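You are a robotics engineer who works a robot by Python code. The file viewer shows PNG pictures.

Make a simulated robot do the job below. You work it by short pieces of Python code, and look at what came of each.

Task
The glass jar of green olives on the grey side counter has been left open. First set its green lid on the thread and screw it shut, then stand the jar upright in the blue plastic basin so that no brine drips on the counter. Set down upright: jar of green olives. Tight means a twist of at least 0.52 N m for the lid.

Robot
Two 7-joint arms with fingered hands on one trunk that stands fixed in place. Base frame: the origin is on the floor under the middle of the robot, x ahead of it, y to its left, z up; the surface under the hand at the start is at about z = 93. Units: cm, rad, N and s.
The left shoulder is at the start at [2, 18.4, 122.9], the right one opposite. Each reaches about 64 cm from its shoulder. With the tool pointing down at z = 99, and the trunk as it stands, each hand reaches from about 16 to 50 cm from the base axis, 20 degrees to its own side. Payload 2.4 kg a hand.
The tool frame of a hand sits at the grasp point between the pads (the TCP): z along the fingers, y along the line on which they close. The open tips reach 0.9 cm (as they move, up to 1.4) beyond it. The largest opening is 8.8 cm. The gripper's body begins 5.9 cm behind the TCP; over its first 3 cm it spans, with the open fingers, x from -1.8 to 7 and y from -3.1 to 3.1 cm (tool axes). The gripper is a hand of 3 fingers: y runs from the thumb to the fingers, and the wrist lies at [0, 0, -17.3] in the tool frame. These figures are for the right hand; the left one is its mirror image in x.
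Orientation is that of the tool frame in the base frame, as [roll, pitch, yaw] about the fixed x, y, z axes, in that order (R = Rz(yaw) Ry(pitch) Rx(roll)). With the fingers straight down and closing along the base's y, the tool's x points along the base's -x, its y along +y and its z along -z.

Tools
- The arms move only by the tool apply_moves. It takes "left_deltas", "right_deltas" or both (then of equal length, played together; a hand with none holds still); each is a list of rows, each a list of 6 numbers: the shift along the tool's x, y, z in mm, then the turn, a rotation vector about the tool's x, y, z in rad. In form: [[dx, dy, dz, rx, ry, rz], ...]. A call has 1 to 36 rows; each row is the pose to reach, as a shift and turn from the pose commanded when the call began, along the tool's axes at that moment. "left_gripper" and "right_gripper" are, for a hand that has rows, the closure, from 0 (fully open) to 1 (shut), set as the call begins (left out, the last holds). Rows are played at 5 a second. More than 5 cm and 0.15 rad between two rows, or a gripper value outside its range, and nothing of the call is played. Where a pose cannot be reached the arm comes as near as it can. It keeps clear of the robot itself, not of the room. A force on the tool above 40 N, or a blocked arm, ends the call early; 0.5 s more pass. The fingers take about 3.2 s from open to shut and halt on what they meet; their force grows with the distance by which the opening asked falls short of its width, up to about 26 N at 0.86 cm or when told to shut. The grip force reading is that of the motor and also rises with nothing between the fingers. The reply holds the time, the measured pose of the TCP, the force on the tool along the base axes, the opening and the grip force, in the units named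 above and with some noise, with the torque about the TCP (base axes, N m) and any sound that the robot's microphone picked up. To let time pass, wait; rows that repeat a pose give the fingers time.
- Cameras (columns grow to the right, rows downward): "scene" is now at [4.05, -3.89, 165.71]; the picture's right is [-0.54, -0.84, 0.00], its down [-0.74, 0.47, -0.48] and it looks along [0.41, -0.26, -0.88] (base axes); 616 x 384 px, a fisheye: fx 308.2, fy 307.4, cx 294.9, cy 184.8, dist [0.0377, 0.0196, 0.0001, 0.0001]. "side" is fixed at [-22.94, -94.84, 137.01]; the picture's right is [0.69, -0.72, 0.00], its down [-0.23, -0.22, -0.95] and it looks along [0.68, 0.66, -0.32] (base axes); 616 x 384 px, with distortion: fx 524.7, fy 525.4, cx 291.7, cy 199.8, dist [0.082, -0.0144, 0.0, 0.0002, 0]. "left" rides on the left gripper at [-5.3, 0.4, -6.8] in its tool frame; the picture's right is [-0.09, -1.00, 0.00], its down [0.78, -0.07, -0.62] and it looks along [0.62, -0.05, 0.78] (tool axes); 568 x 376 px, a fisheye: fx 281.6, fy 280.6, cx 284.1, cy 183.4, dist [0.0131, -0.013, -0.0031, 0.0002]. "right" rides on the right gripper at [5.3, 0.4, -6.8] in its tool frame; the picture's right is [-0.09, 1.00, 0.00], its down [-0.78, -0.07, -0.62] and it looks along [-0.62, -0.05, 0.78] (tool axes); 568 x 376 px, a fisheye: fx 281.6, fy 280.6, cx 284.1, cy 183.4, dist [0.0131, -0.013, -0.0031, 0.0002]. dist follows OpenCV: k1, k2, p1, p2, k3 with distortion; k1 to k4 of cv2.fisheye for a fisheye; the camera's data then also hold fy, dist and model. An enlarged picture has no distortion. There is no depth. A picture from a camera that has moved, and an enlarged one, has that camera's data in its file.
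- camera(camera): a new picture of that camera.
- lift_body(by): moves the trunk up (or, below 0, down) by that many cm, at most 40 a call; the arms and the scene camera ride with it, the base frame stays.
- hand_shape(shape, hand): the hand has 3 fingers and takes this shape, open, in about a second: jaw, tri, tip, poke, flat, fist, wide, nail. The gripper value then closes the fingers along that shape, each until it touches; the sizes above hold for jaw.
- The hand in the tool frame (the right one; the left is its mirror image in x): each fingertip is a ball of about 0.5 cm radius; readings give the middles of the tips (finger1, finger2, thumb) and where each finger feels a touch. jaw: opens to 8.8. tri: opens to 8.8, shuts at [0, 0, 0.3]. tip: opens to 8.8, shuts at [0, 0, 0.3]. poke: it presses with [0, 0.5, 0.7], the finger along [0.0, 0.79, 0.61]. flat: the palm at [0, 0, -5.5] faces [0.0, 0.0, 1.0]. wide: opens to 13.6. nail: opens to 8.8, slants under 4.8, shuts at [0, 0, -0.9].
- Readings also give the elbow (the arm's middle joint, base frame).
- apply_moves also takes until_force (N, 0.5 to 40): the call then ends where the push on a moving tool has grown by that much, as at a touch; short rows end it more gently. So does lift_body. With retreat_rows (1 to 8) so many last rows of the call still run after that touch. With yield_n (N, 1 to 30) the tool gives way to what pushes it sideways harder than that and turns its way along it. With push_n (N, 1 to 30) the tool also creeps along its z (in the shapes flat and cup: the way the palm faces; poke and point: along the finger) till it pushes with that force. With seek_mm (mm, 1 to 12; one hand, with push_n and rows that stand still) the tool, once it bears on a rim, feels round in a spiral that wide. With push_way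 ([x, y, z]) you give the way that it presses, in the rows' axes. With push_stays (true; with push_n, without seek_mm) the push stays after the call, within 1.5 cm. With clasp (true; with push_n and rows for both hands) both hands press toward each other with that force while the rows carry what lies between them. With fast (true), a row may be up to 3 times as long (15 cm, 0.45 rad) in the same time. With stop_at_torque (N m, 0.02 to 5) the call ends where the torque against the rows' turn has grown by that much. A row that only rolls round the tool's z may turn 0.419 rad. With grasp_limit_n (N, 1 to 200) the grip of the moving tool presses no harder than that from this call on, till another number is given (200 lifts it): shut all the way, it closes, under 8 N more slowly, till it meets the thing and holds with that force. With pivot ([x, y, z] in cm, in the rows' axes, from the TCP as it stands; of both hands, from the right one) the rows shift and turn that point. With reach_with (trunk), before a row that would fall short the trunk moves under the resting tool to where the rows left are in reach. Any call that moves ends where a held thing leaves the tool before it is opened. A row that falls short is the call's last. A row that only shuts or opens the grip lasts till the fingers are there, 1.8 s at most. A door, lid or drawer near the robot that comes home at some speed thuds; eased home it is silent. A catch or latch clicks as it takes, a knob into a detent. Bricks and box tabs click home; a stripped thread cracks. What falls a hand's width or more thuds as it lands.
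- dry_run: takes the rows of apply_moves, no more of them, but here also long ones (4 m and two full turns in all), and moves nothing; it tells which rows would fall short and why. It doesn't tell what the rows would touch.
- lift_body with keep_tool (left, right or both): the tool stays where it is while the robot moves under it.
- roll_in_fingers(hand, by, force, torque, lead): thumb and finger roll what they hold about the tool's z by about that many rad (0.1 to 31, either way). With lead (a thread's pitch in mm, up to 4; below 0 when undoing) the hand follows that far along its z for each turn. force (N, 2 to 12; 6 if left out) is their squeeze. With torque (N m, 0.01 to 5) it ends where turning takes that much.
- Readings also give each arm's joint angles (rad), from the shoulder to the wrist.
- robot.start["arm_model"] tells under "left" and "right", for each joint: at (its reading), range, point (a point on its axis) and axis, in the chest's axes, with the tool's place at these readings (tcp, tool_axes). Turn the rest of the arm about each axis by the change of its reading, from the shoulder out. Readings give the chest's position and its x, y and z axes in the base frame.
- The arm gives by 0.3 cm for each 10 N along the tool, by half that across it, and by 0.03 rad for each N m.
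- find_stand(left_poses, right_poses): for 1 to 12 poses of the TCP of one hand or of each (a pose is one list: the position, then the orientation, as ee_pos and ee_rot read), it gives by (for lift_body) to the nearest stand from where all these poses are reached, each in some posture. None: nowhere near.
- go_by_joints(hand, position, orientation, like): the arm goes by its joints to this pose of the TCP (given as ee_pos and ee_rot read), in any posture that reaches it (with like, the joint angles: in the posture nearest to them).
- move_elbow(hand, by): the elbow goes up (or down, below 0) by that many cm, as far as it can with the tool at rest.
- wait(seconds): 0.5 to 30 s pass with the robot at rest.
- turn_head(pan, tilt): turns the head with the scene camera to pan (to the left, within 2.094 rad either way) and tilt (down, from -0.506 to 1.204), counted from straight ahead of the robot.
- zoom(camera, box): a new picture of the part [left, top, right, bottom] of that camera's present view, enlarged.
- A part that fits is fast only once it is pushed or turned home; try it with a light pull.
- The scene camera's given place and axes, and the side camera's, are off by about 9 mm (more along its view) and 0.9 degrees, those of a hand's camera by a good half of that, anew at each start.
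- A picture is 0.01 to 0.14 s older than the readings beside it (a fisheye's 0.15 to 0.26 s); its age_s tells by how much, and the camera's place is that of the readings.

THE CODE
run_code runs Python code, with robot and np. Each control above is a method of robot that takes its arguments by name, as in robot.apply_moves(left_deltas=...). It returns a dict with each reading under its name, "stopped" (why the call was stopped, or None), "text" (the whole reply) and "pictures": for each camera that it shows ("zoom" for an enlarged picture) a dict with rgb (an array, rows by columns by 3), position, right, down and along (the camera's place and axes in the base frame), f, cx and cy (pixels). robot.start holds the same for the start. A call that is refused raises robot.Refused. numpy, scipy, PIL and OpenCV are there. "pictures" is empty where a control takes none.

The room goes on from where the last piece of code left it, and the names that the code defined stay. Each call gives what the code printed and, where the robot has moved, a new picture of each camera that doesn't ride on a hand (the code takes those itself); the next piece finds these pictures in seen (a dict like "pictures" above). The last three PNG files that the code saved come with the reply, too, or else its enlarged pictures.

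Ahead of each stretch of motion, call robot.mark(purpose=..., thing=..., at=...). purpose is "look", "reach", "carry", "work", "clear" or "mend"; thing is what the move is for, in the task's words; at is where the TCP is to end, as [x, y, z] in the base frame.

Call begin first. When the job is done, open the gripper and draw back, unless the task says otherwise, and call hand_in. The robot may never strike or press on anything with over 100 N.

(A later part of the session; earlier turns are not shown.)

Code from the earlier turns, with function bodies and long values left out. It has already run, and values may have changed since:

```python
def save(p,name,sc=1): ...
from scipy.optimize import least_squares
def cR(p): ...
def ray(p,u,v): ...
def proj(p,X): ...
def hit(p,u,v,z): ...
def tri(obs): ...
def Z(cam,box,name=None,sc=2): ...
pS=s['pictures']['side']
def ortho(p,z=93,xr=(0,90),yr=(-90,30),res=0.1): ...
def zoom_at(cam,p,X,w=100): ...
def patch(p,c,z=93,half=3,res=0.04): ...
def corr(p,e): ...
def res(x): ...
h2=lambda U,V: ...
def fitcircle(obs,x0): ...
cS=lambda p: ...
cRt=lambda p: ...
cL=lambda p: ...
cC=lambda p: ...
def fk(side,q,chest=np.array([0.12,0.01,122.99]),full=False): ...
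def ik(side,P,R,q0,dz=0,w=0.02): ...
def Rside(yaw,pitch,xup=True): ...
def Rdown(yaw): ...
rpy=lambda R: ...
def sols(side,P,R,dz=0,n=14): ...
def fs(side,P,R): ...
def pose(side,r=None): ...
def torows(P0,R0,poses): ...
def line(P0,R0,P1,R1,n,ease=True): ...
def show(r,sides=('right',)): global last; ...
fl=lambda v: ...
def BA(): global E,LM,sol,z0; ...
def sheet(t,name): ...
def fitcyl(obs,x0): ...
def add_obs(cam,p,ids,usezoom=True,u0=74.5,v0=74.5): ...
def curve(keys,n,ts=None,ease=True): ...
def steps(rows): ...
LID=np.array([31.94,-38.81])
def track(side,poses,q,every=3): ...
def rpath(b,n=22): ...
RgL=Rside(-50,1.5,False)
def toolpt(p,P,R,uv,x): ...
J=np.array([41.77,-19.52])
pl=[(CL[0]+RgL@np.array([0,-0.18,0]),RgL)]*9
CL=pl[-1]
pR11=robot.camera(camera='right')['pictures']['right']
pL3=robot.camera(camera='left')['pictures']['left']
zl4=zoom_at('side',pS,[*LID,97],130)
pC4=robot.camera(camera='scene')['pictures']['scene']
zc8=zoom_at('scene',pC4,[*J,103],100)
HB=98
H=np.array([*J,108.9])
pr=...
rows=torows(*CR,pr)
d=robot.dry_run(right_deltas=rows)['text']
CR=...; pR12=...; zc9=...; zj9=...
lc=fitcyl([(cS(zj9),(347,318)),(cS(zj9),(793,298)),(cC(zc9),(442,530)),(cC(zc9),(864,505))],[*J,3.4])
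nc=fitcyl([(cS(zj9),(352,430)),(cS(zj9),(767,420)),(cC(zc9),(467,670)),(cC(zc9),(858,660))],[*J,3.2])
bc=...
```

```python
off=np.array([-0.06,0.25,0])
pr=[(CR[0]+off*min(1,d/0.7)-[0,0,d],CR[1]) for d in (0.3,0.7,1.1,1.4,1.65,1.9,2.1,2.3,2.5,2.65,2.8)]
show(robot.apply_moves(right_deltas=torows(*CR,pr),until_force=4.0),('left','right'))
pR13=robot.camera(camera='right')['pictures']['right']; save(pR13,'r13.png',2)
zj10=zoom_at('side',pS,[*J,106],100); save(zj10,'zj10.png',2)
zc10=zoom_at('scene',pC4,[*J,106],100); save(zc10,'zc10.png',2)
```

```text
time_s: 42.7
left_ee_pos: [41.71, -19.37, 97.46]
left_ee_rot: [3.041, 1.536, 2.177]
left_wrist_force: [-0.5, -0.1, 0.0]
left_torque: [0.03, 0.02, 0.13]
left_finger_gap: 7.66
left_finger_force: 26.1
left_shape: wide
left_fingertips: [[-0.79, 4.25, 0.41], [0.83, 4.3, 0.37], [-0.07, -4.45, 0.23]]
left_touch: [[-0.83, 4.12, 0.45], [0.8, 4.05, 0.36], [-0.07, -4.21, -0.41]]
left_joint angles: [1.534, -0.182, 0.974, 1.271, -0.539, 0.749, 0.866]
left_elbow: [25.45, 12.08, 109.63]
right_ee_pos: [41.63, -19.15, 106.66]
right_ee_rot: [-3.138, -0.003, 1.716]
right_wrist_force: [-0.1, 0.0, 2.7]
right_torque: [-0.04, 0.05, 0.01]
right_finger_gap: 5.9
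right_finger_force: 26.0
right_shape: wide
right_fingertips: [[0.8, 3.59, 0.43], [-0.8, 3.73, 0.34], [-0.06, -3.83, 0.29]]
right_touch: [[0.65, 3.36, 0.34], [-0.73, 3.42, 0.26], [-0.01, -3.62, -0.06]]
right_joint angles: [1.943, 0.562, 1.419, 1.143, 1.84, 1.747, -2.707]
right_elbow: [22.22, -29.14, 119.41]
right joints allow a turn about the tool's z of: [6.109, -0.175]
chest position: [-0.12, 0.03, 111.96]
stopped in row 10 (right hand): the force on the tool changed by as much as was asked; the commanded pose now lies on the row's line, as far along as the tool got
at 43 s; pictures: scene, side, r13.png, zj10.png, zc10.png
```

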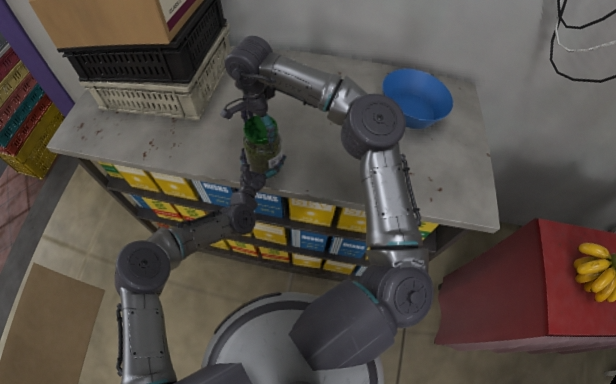

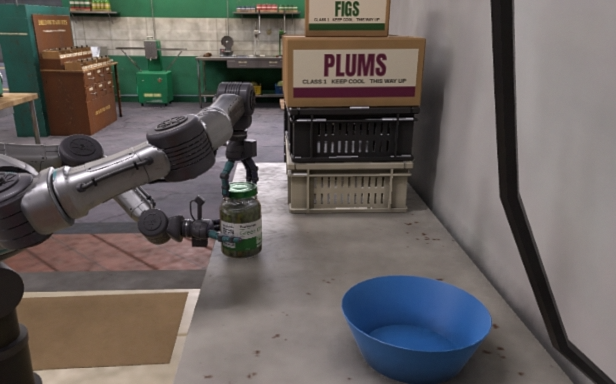

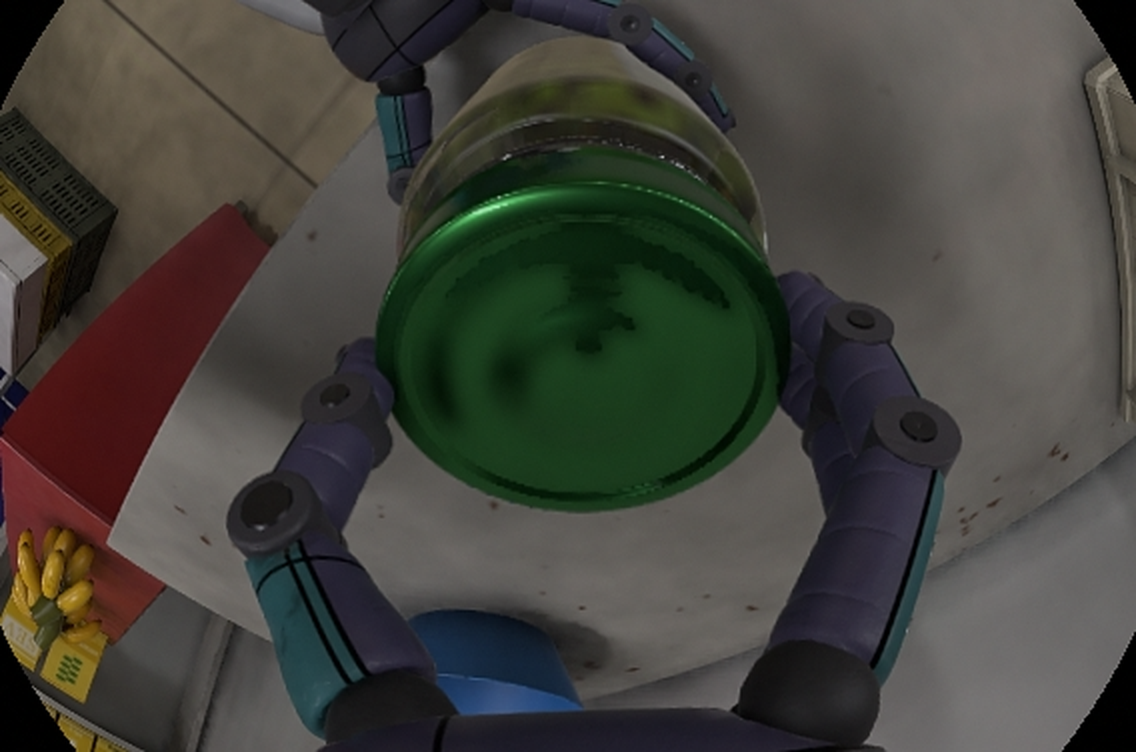

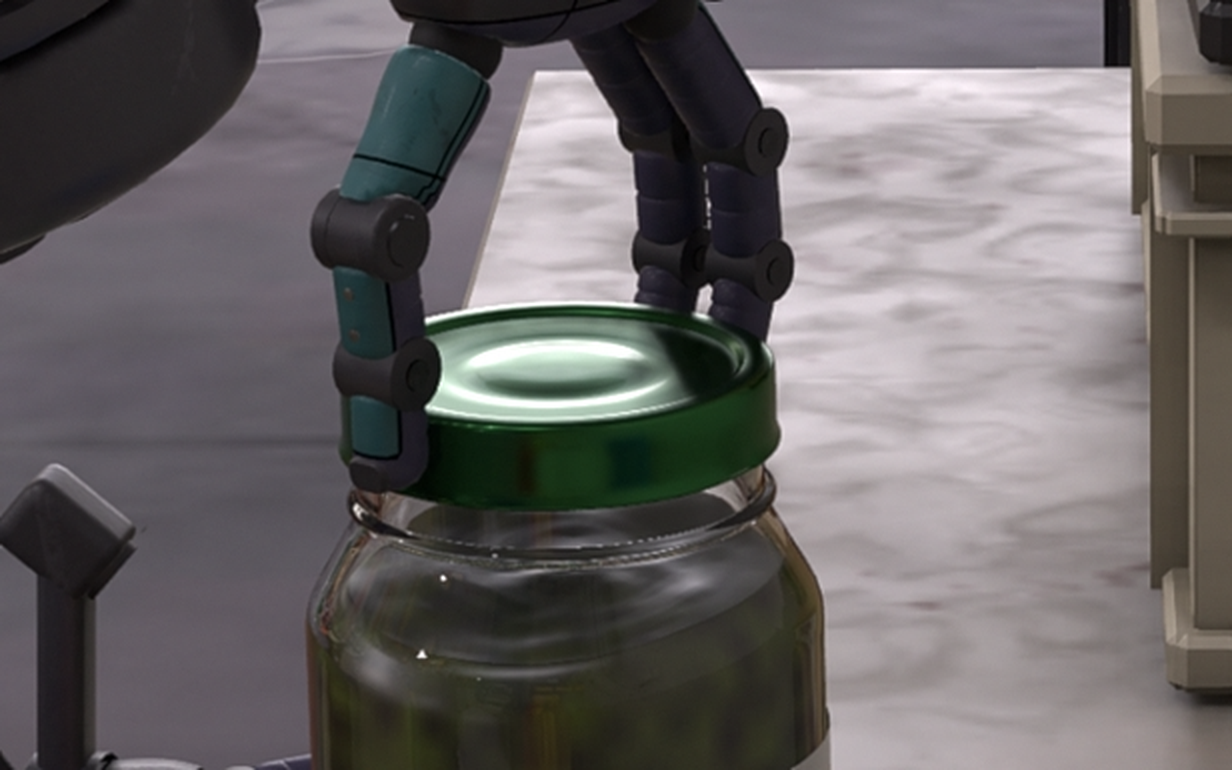

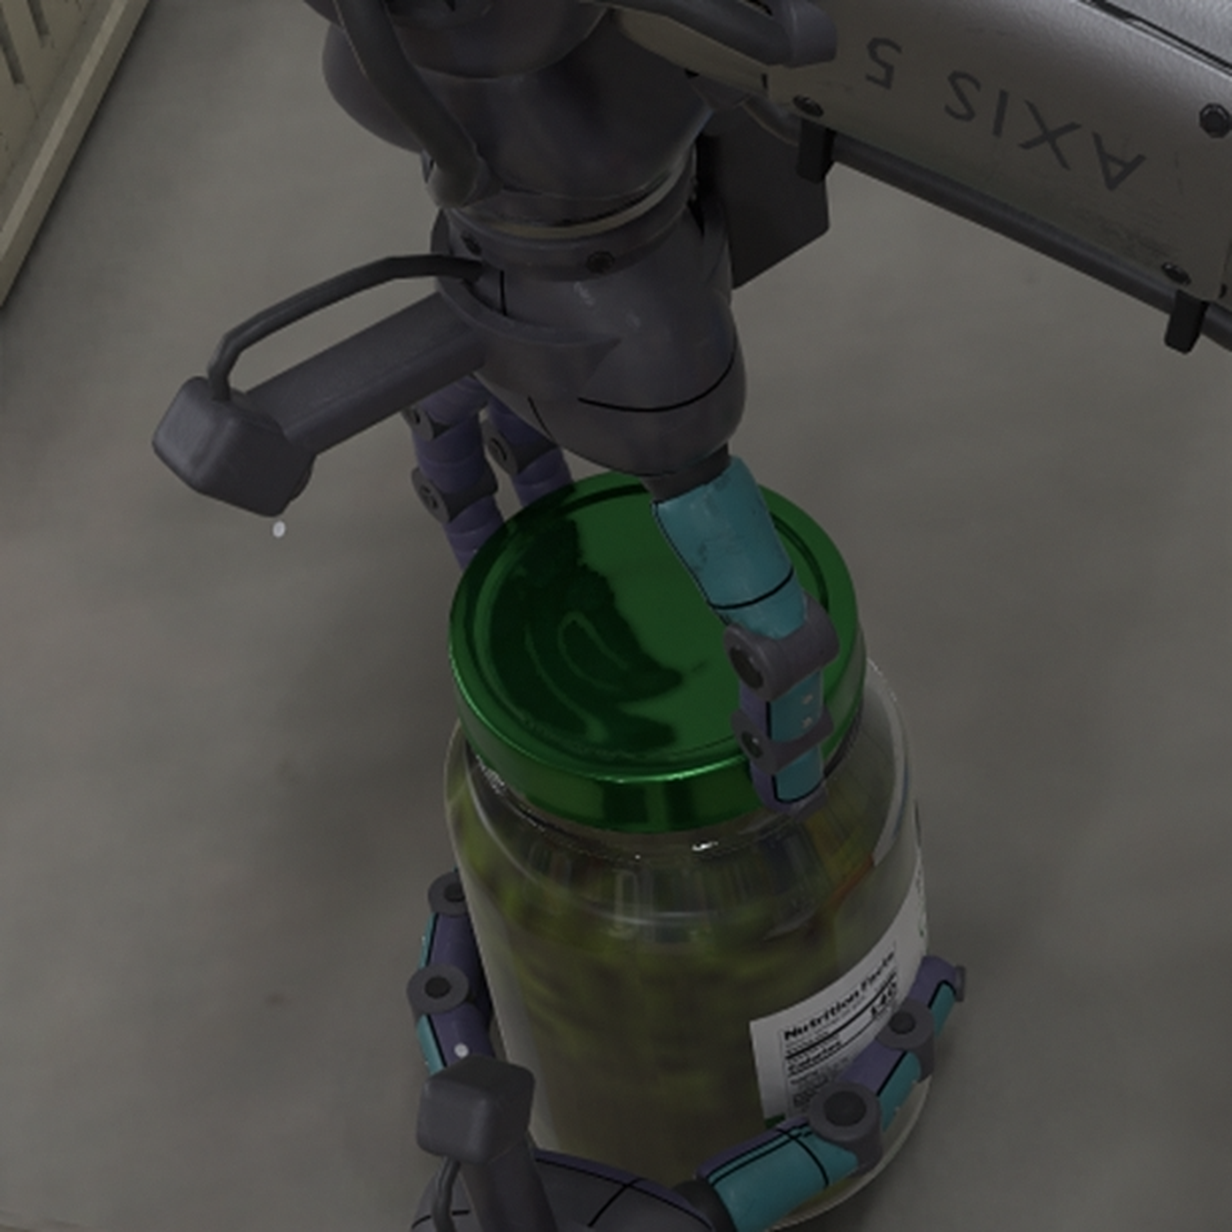

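```python
PR,RR=pose('right')
pts=[(377,350),(789,330),(585,181),(585,512),(430,455),(740,457),(450,217),(720,217)]
def tp(uv,z):
    p=cRt(pR13); d=RR.T@ray(p,*h2(*uv)); o=RR.T@(p['position']-PR); return o+d*(z-o[2])/d[2]
o=least_squares(lambda x:[np.linalg.norm(tp(uv,x[2])[:2]-x[:2])-3.43 for uv in pts],[0,0,-0.2]); print(o.x,o.fun)
print(fitcyl([(cS(zj10),(339,455)),(cS(zj10),(781,432)),(cC(zc10),(450,640)),(cC(zc10),(860,610))],[*J,3.4]))
```

```text
[-0.294  0.147 -0.242] [-0.001 -0.058 -0.015  0.025 -0.049  0.034  0.046  0.015]
(array([ 41.869, -19.476,   3.498]), array([ 0.04 ,  0.034, -0.036, -0.037]))
at 43 s; pictures: none, as the robot has not moved
```

```python
PIV=[-0.3,0.08,0.0]
robot.mark(purpose='work',thing='green lid',at=[*fl(J),106.2])
ang=np.cumsum([0.1]+[0.2]*18+[0.13]*15)
rows=[[0,0,0,0,0,float(a)] for a in ang]
show(robot.apply_moves(right_deltas=rows,push_n=4.0,stop_at_torque=0.35,pivot=PIV),('left','right'))
pR14=robot.camera(camera='right')['pictures']['right']; save(pR14,'r14.png',2)
zj11=zoom_at('side',pS,[*J,102],130); save(zj11,'zj11.png',2)
zc11=zoom_at('scene',pC4,[*J,106],100); save(zc11,'zc11.png',2)
```

```text
time_s: 48.5
left_ee_pos: [41.79, -19.45, 97.53]
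left_ee_rot: [3.021, 1.538, 2.149]
left_wrist_force: [0.0, -0.4, 0.3]
left_torque: [-0.03, 0.0, 0.16]
left_finger_gap: 7.61
left_finger_force: 26.0
left_shape: wide
left_fingertips: [[-0.79, 4.25, 0.41], [0.83, 4.3, 0.37], [0.01, -4.39, 0.35]]
left_touch: [[-0.73, 4.06, 0.37], [0.84, 4.19, 0.4], [-0.04, -4.19, -0.45]]
left_joint angles: [1.532, -0.182, 0.974, 1.26, -0.552, 0.738, 0.876]
left_elbow: [25.08, 12.48, 109.61]
right_ee_pos: [41.64, -19.59, 106.28]
right_ee_rot: [3.139, 0.001, -2.731]
right_wrist_force: [-1.0, 0.9, 0.5]
right_torque: [0.02, 0.01, -0.31]
right_finger_gap: 5.91
right_finger_force: 25.5
right_shape: wide
right_fingertips: [[0.81, 3.61, 0.29], [-0.8, 3.73, 0.34], [0.11, -3.83, 0.17]]
right_touch: [[0.7, 3.39, 0.39], [-0.69, 3.51, 0.35], [-0.07, -3.49, -0.03]]
right_joint angles: [2.161, 0.506, 0.97, 1.164, 2.15, 1.534, 1.651]
right_elbow: [21.16, -28.52, 122.85]
right joints allow a turn about the tool's z of: [1.571, -4.712]
chest position: [-0.13, 0.03, 111.97]
stopped in row 27 (right hand): the torque grew by the amount asked; the commanded pose is now the measured one
at 48 s; pictures: scene, side, r14.png, zj11.png, zc11.png
```

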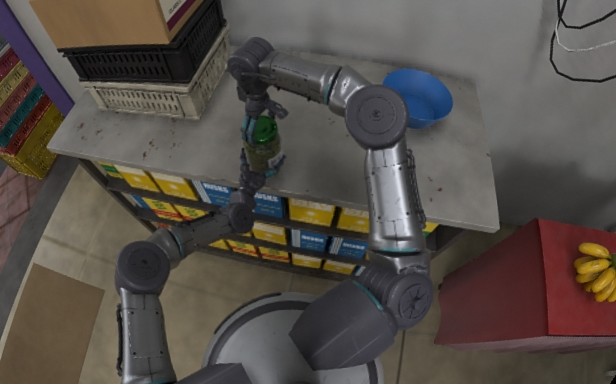

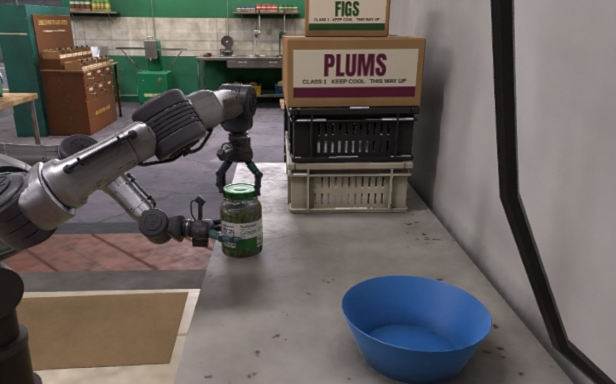

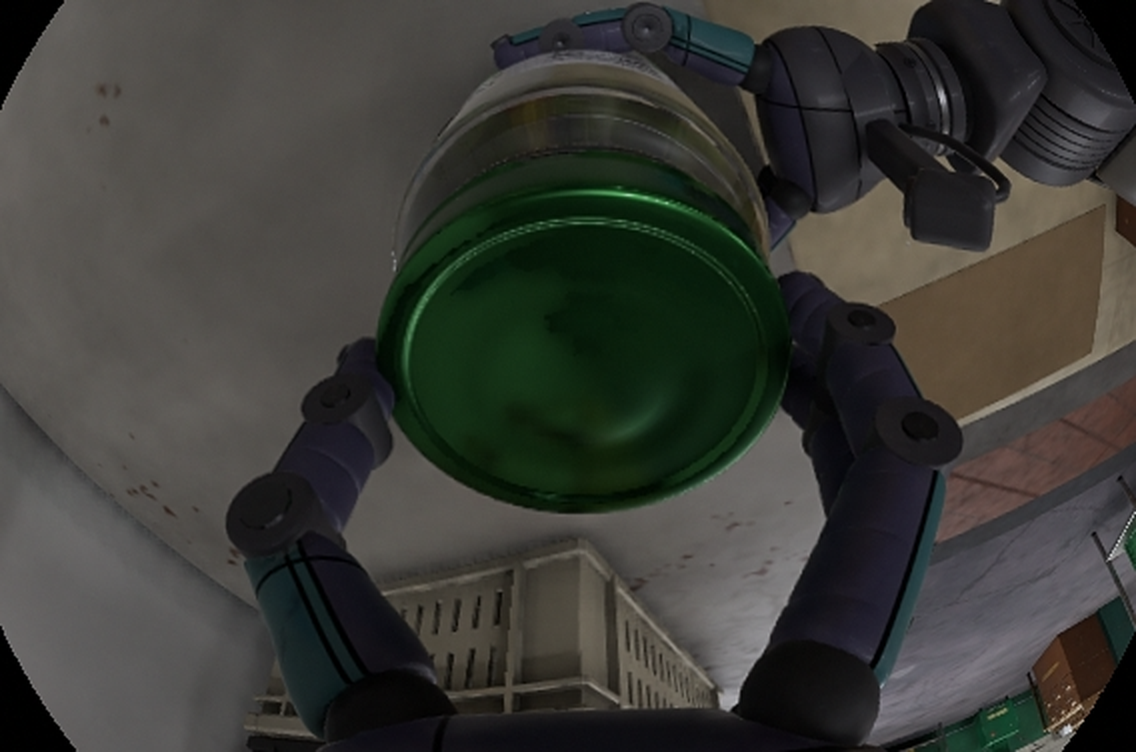

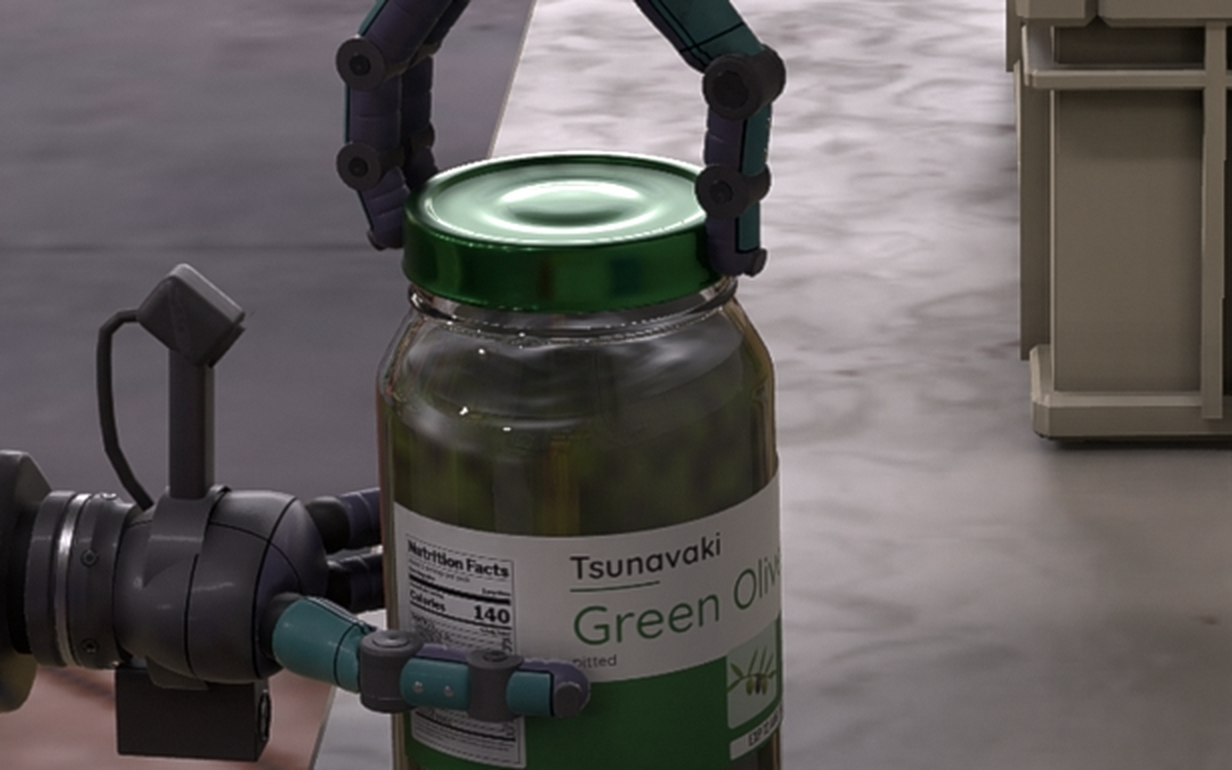

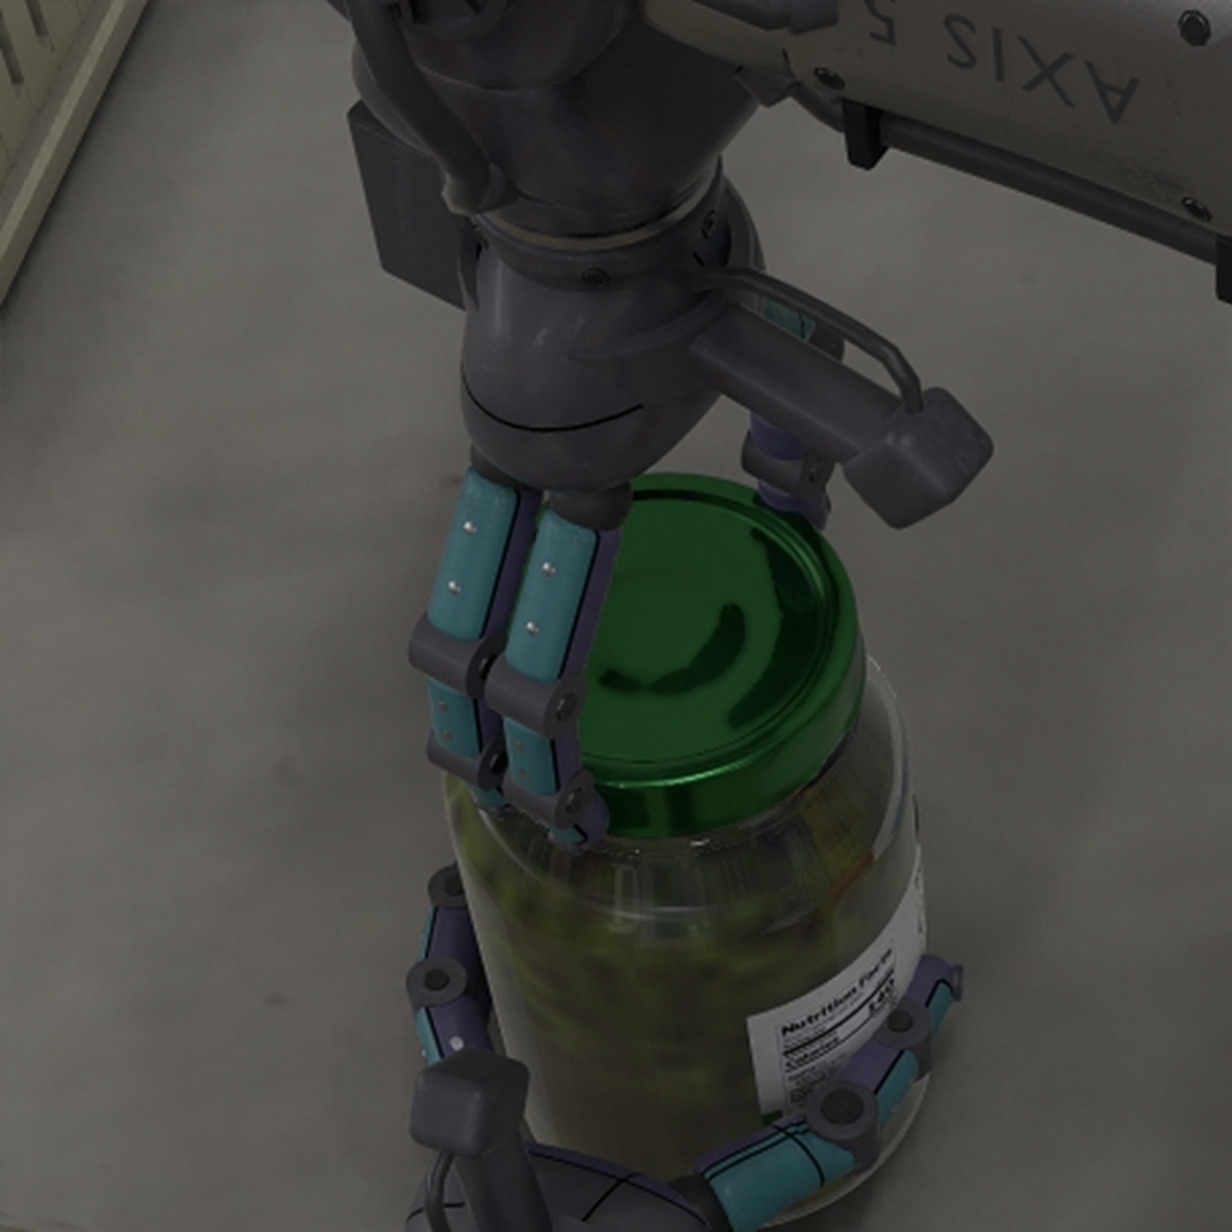

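```python
rows=[[0,0,0,0,0,0.02*k] for k in range(1,7)]
show(robot.apply_moves(right_deltas=rows,stop_at_torque=1.0,pivot=PIV),('left','right'))
zj12=zoom_at('side',pS,[*J,102],130); save(zj12,'zj12.png',2)
pR15=robot.camera(camera='right')['pictures']['right']; save(pR15,'r15.png',2)
```

```text
time_s: 49.9
left_ee_pos: [41.83, -19.44, 97.53]
left_ee_rot: [3.03, 1.541, 2.144]
left_wrist_force: [3.4, -1.1, 0.7]
left_torque: [-0.02, 0.01, -0.34]
left_finger_gap: 7.62
left_finger_force: 26.0
left_shape: wide
left_fingertips: [[-0.79, 4.25, 0.41], [0.83, 4.3, 0.37], [0.01, -4.39, 0.35]]
left_touch: [[-0.84, 4.09, 0.35], [0.8, 4.1, 0.46], [0.06, -4.13, -0.52]]
left_joint angles: [1.532, -0.178, 0.976, 1.258, -0.571, 0.726, 0.888]
left_elbow: [25.23, 12.04, 109.88]
right_ee_pos: [41.58, -19.58, 106.17]
right_ee_rot: [3.137, -0.002, -2.838]
right_wrist_force: [-1.2, 1.0, -2.1]
right_torque: [-0.01, 0.04, 0.39]
right_finger_gap: 5.87
right_finger_force: 26.0
right_shape: wide
right_fingertips: [[0.75, 3.65, 0.39], [-0.79, 3.69, 0.4], [0.11, -3.83, 0.17]]
right_touch: [[0.74, 3.43, 0.32], [-0.74, 3.57, 0.33], [-0.07, -3.45, -0.18]]
right_joint angles: [2.171, 0.504, 0.955, 1.169, 2.164, 1.531, 1.754]
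right_elbow: [20.99, -28.14, 123.14]
right joints allow a turn about the tool's z of: [1.571, -4.887]
chest position: [-0.09, 0.03, 111.96]
at 50 s; pictures: scene, side, zj12.png, r15.png
```

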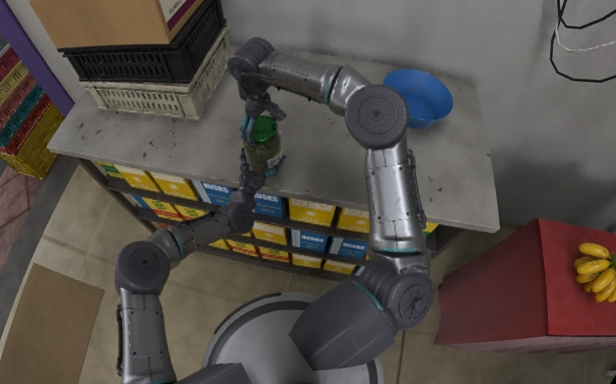

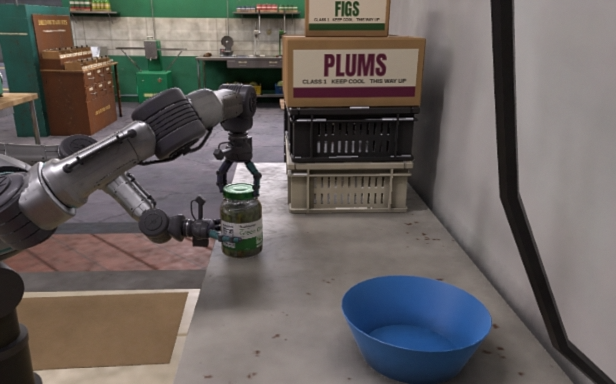

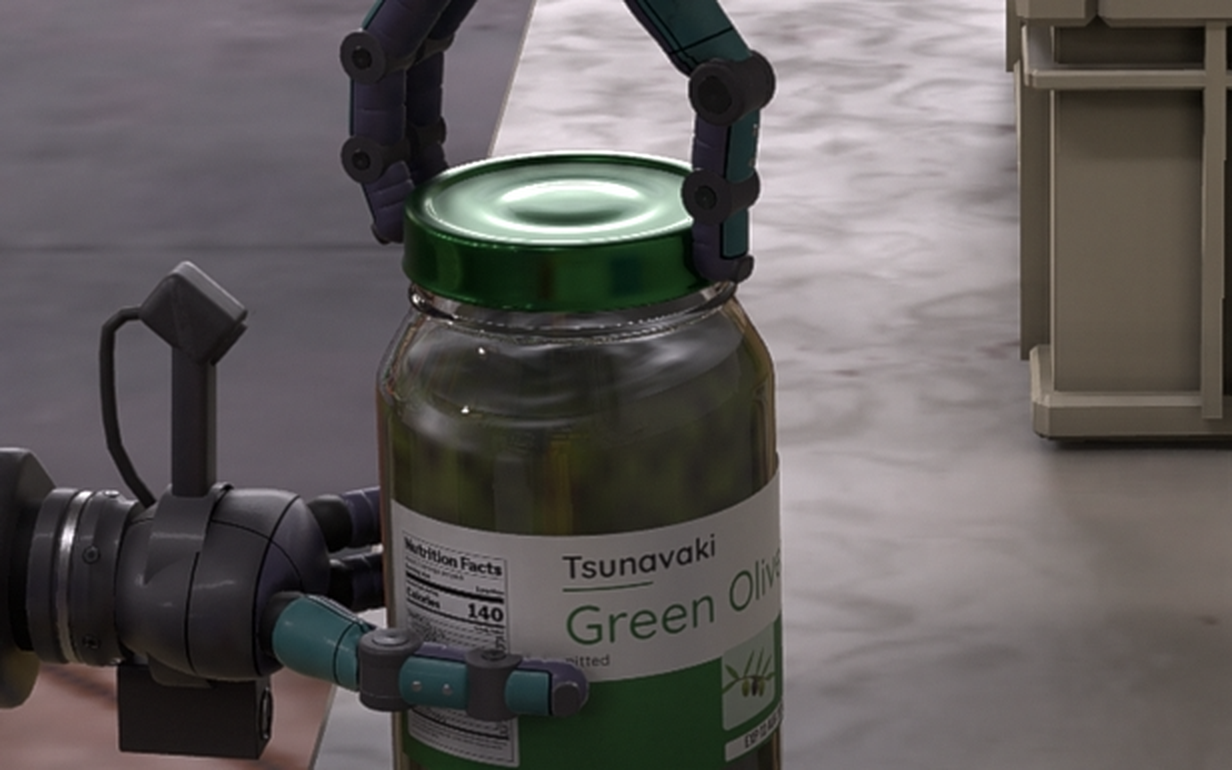

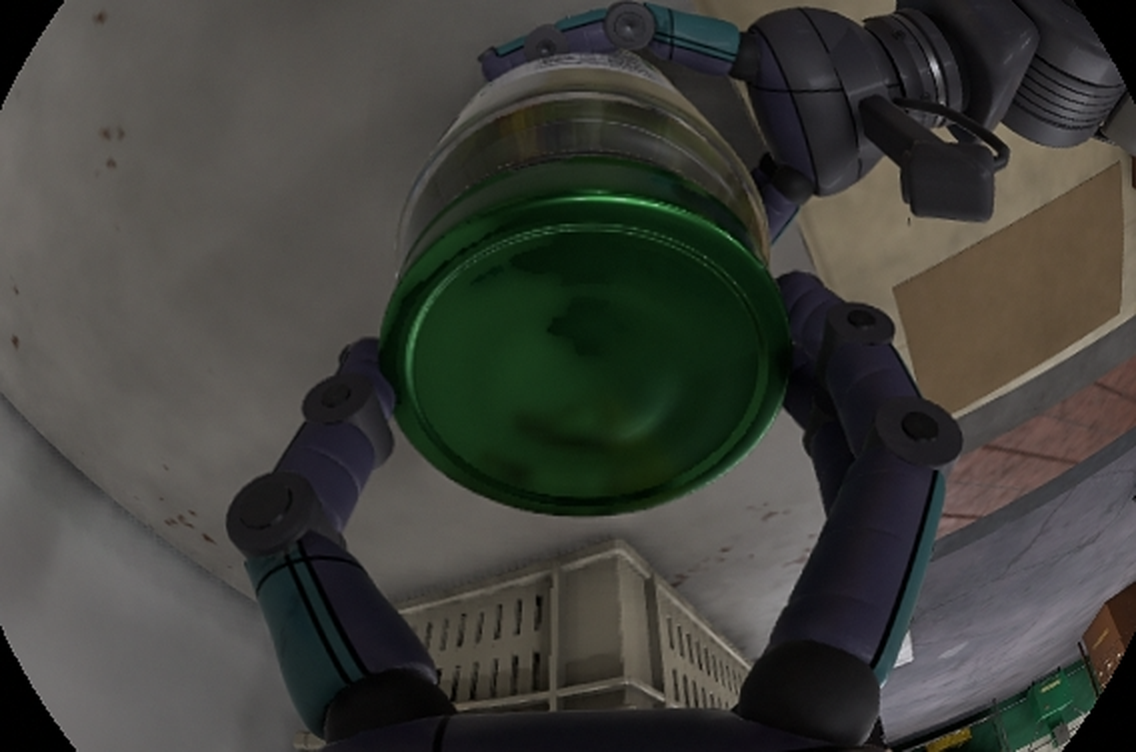

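```python
rows=[[0,0,0.03*k,0,0,0.025*k] for k in range(1,11)]
show(robot.apply_moves(right_deltas=rows,stop_at_torque=0.35,pivot=PIV),('left','right'))
zj13=zoom_at('side',pS,[*J,102],130); save(zj13,'zj13.png',2)
pR16=robot.camera(camera='right')['pictures']['right']; save(pR16,'r16.png',2)
```

```text
time_s: 53.6
left_ee_pos: [41.94, -19.49, 97.51]
left_ee_rot: [3.036, 1.54, 2.131]
left_wrist_force: [3.0, 0.9, 0.8]
left_torque: [0.02, 0.01, -0.38]
left_finger_gap: 7.61
left_finger_force: 25.6
left_shape: wide
left_fingertips: [[-0.79, 4.25, 0.41], [0.83, 4.3, 0.37], [0.01, -4.39, 0.35]]
left_touch: [[-0.83, 4.16, 0.44], [0.82, 4.12, 0.42], [0.0, -4.08, -0.61]]
left_joint angles: [1.529, -0.169, 0.977, 1.25, -0.614, 0.698, 0.922]
left_elbow: [25.05, 12.18, 109.42]
right_ee_pos: [41.48, -19.37, 106.26]
right_ee_rot: [3.134, -0.001, -2.977]
right_wrist_force: [-3.1, 0.0, 1.2]
right_torque: [0.06, 0.05, 0.44]
right_finger_gap: 5.87
right_finger_force: 25.5
right_shape: wide
right_fingertips: [[0.86, 3.46, 0.48], [-0.79, 3.69, 0.4], [0.06, -3.67, 0.27]]
right_touch: [[0.68, 3.34, 0.34], [-0.65, 3.56, 0.33], [-0.09, -3.53, -0.15]]
right_joint angles: [2.182, 0.501, 0.934, 1.178, 2.18, 1.518, 1.895]
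right_elbow: [20.84, -28.24, 123.22]
right joints allow a turn about the tool's z of: [1.396, -4.887]
chest position: [-0.12, 0.04, 111.97]
stopped in row 8 (right hand): the torque grew by the amount asked; the commanded pose is now the measured one
at 54 s; pictures: scene, side, zj13.png, r16.png
```

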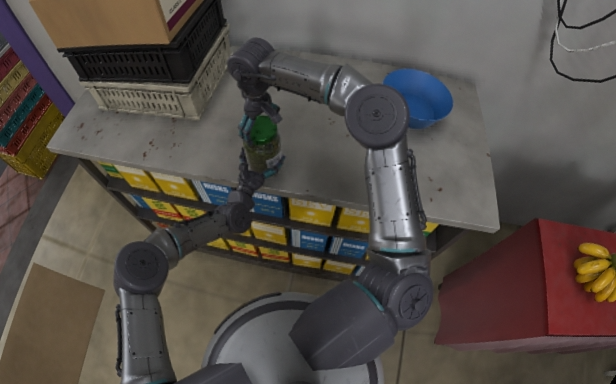

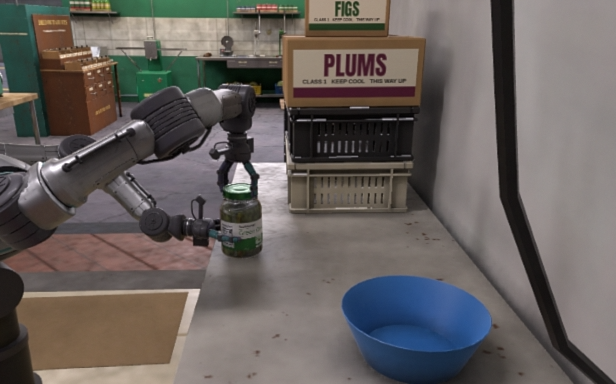

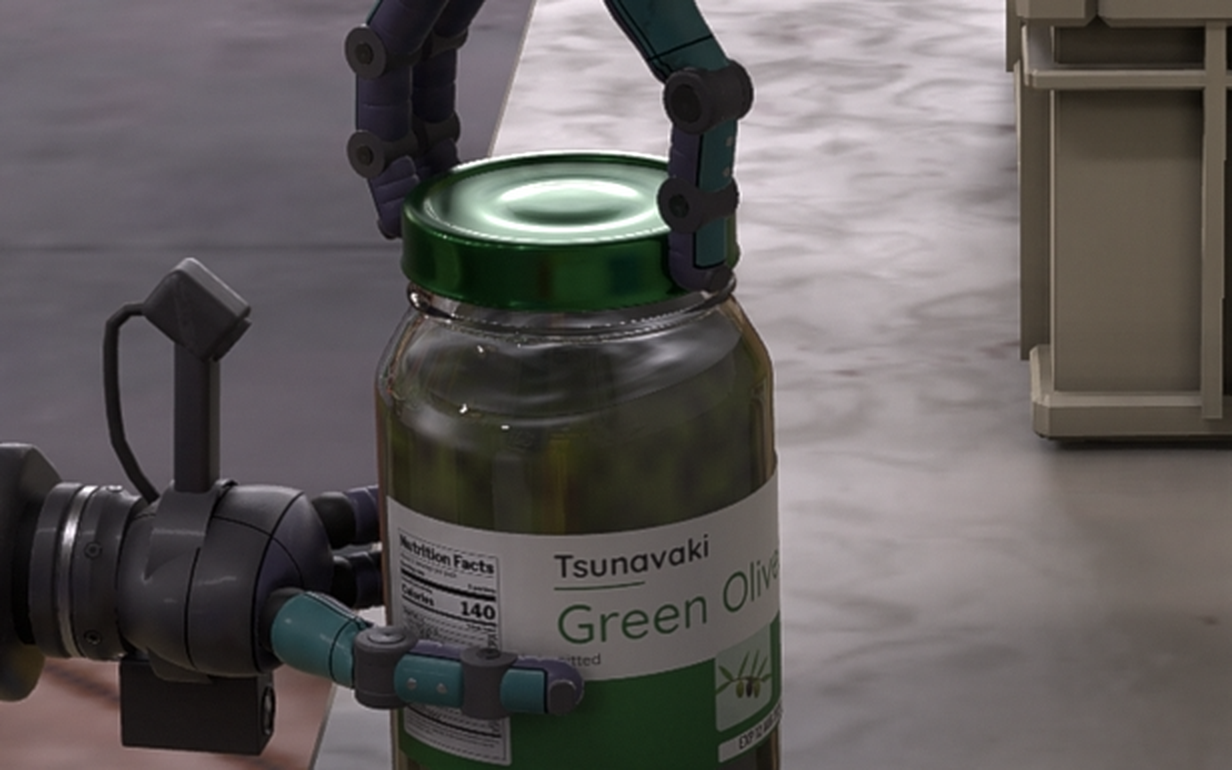

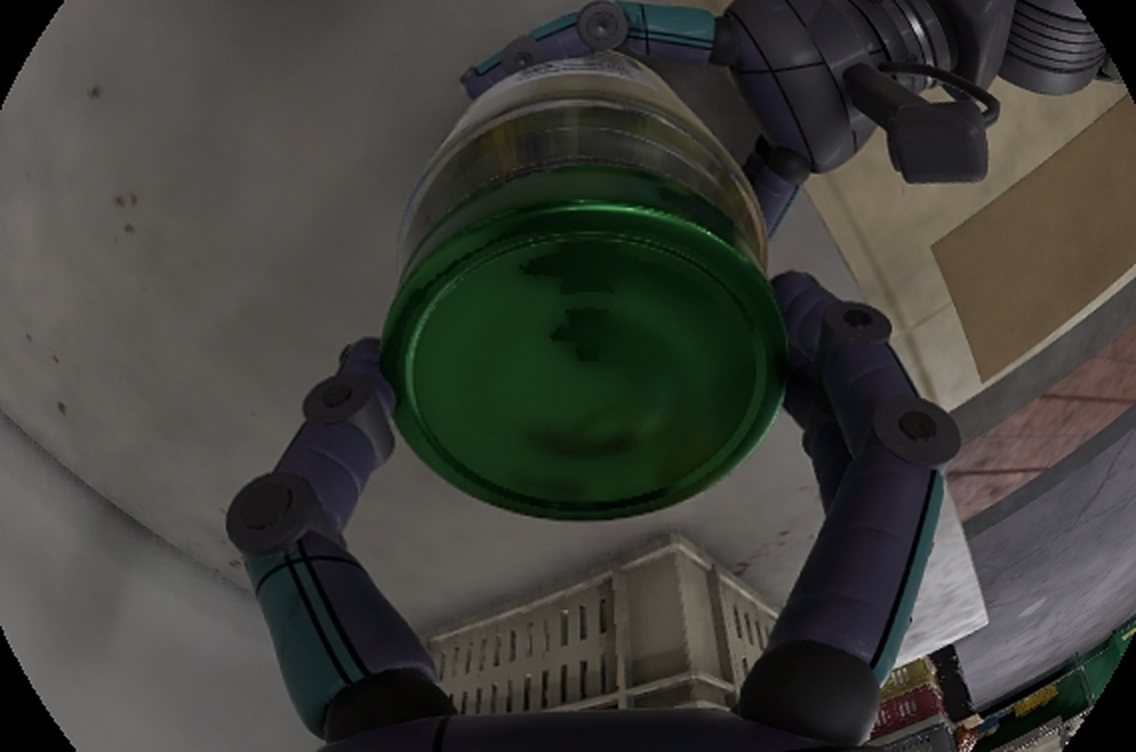

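```python
rows=[[0,0,0,0,0,0.025*k] for k in range(1,5)]
show(robot.apply_moves(right_deltas=rows,stop_at_torque=0.55,pivot=[-0.4,0.08,0]),('left','right'))
zj14=zoom_at('side',pS,[*J,102],130); save(zj14,'zj14.png',2)
pR17=robot.camera(camera='right')['pictures']['right']; save(pR17,'r17.png',2)
```

```text
time_s: 55.0
left_ee_pos: [41.93, -19.51, 97.51]
left_ee_rot: [3.02, 1.538, 2.104]
left_wrist_force: [5.2, -0.3, 0.3]
left_torque: [0.01, 0.0, -0.71]
left_finger_gap: 7.61
left_finger_force: 26.5
left_shape: wide
left_fingertips: [[-0.79, 4.25, 0.41], [0.83, 4.3, 0.37], [0.01, -4.39, 0.35]]
left_touch: [[-0.79, 4.08, 0.4], [0.82, 4.06, 0.41], [0.02, -4.18, -0.66]]
left_joint angles: [1.529, -0.166, 0.979, 1.248, -0.63, 0.688, 0.932]
left_elbow: [24.86, 12.2, 109.44]
right_ee_pos: [41.43, -19.42, 106.16]
right_ee_rot: [3.138, -0.003, -3.068]
right_wrist_force: [-4.3, 0.5, -1.3]
right_torque: [0.09, 0.07, 0.8]
right_finger_gap: 5.87
right_finger_force: 25.8
right_shape: wide
right_fingertips: [[0.86, 3.46, 0.48], [-0.79, 3.69, 0.4], [0.06, -3.67, 0.27]]
right_touch: [[0.74, 3.33, 0.26], [-0.66, 3.54, 0.32], [-0.03, -3.47, -0.02]]
right_joint angles: [2.192, 0.497, 0.92, 1.189, 2.189, 1.51, 1.984]
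right_elbow: [20.82, -28.06, 123.74]
right joints allow a turn about the tool's z of: [1.222, -5.061]
chest position: [-0.11, 0.04, 111.96]
at 55 s; pictures: scene, side, zj14.png, r17.png
```

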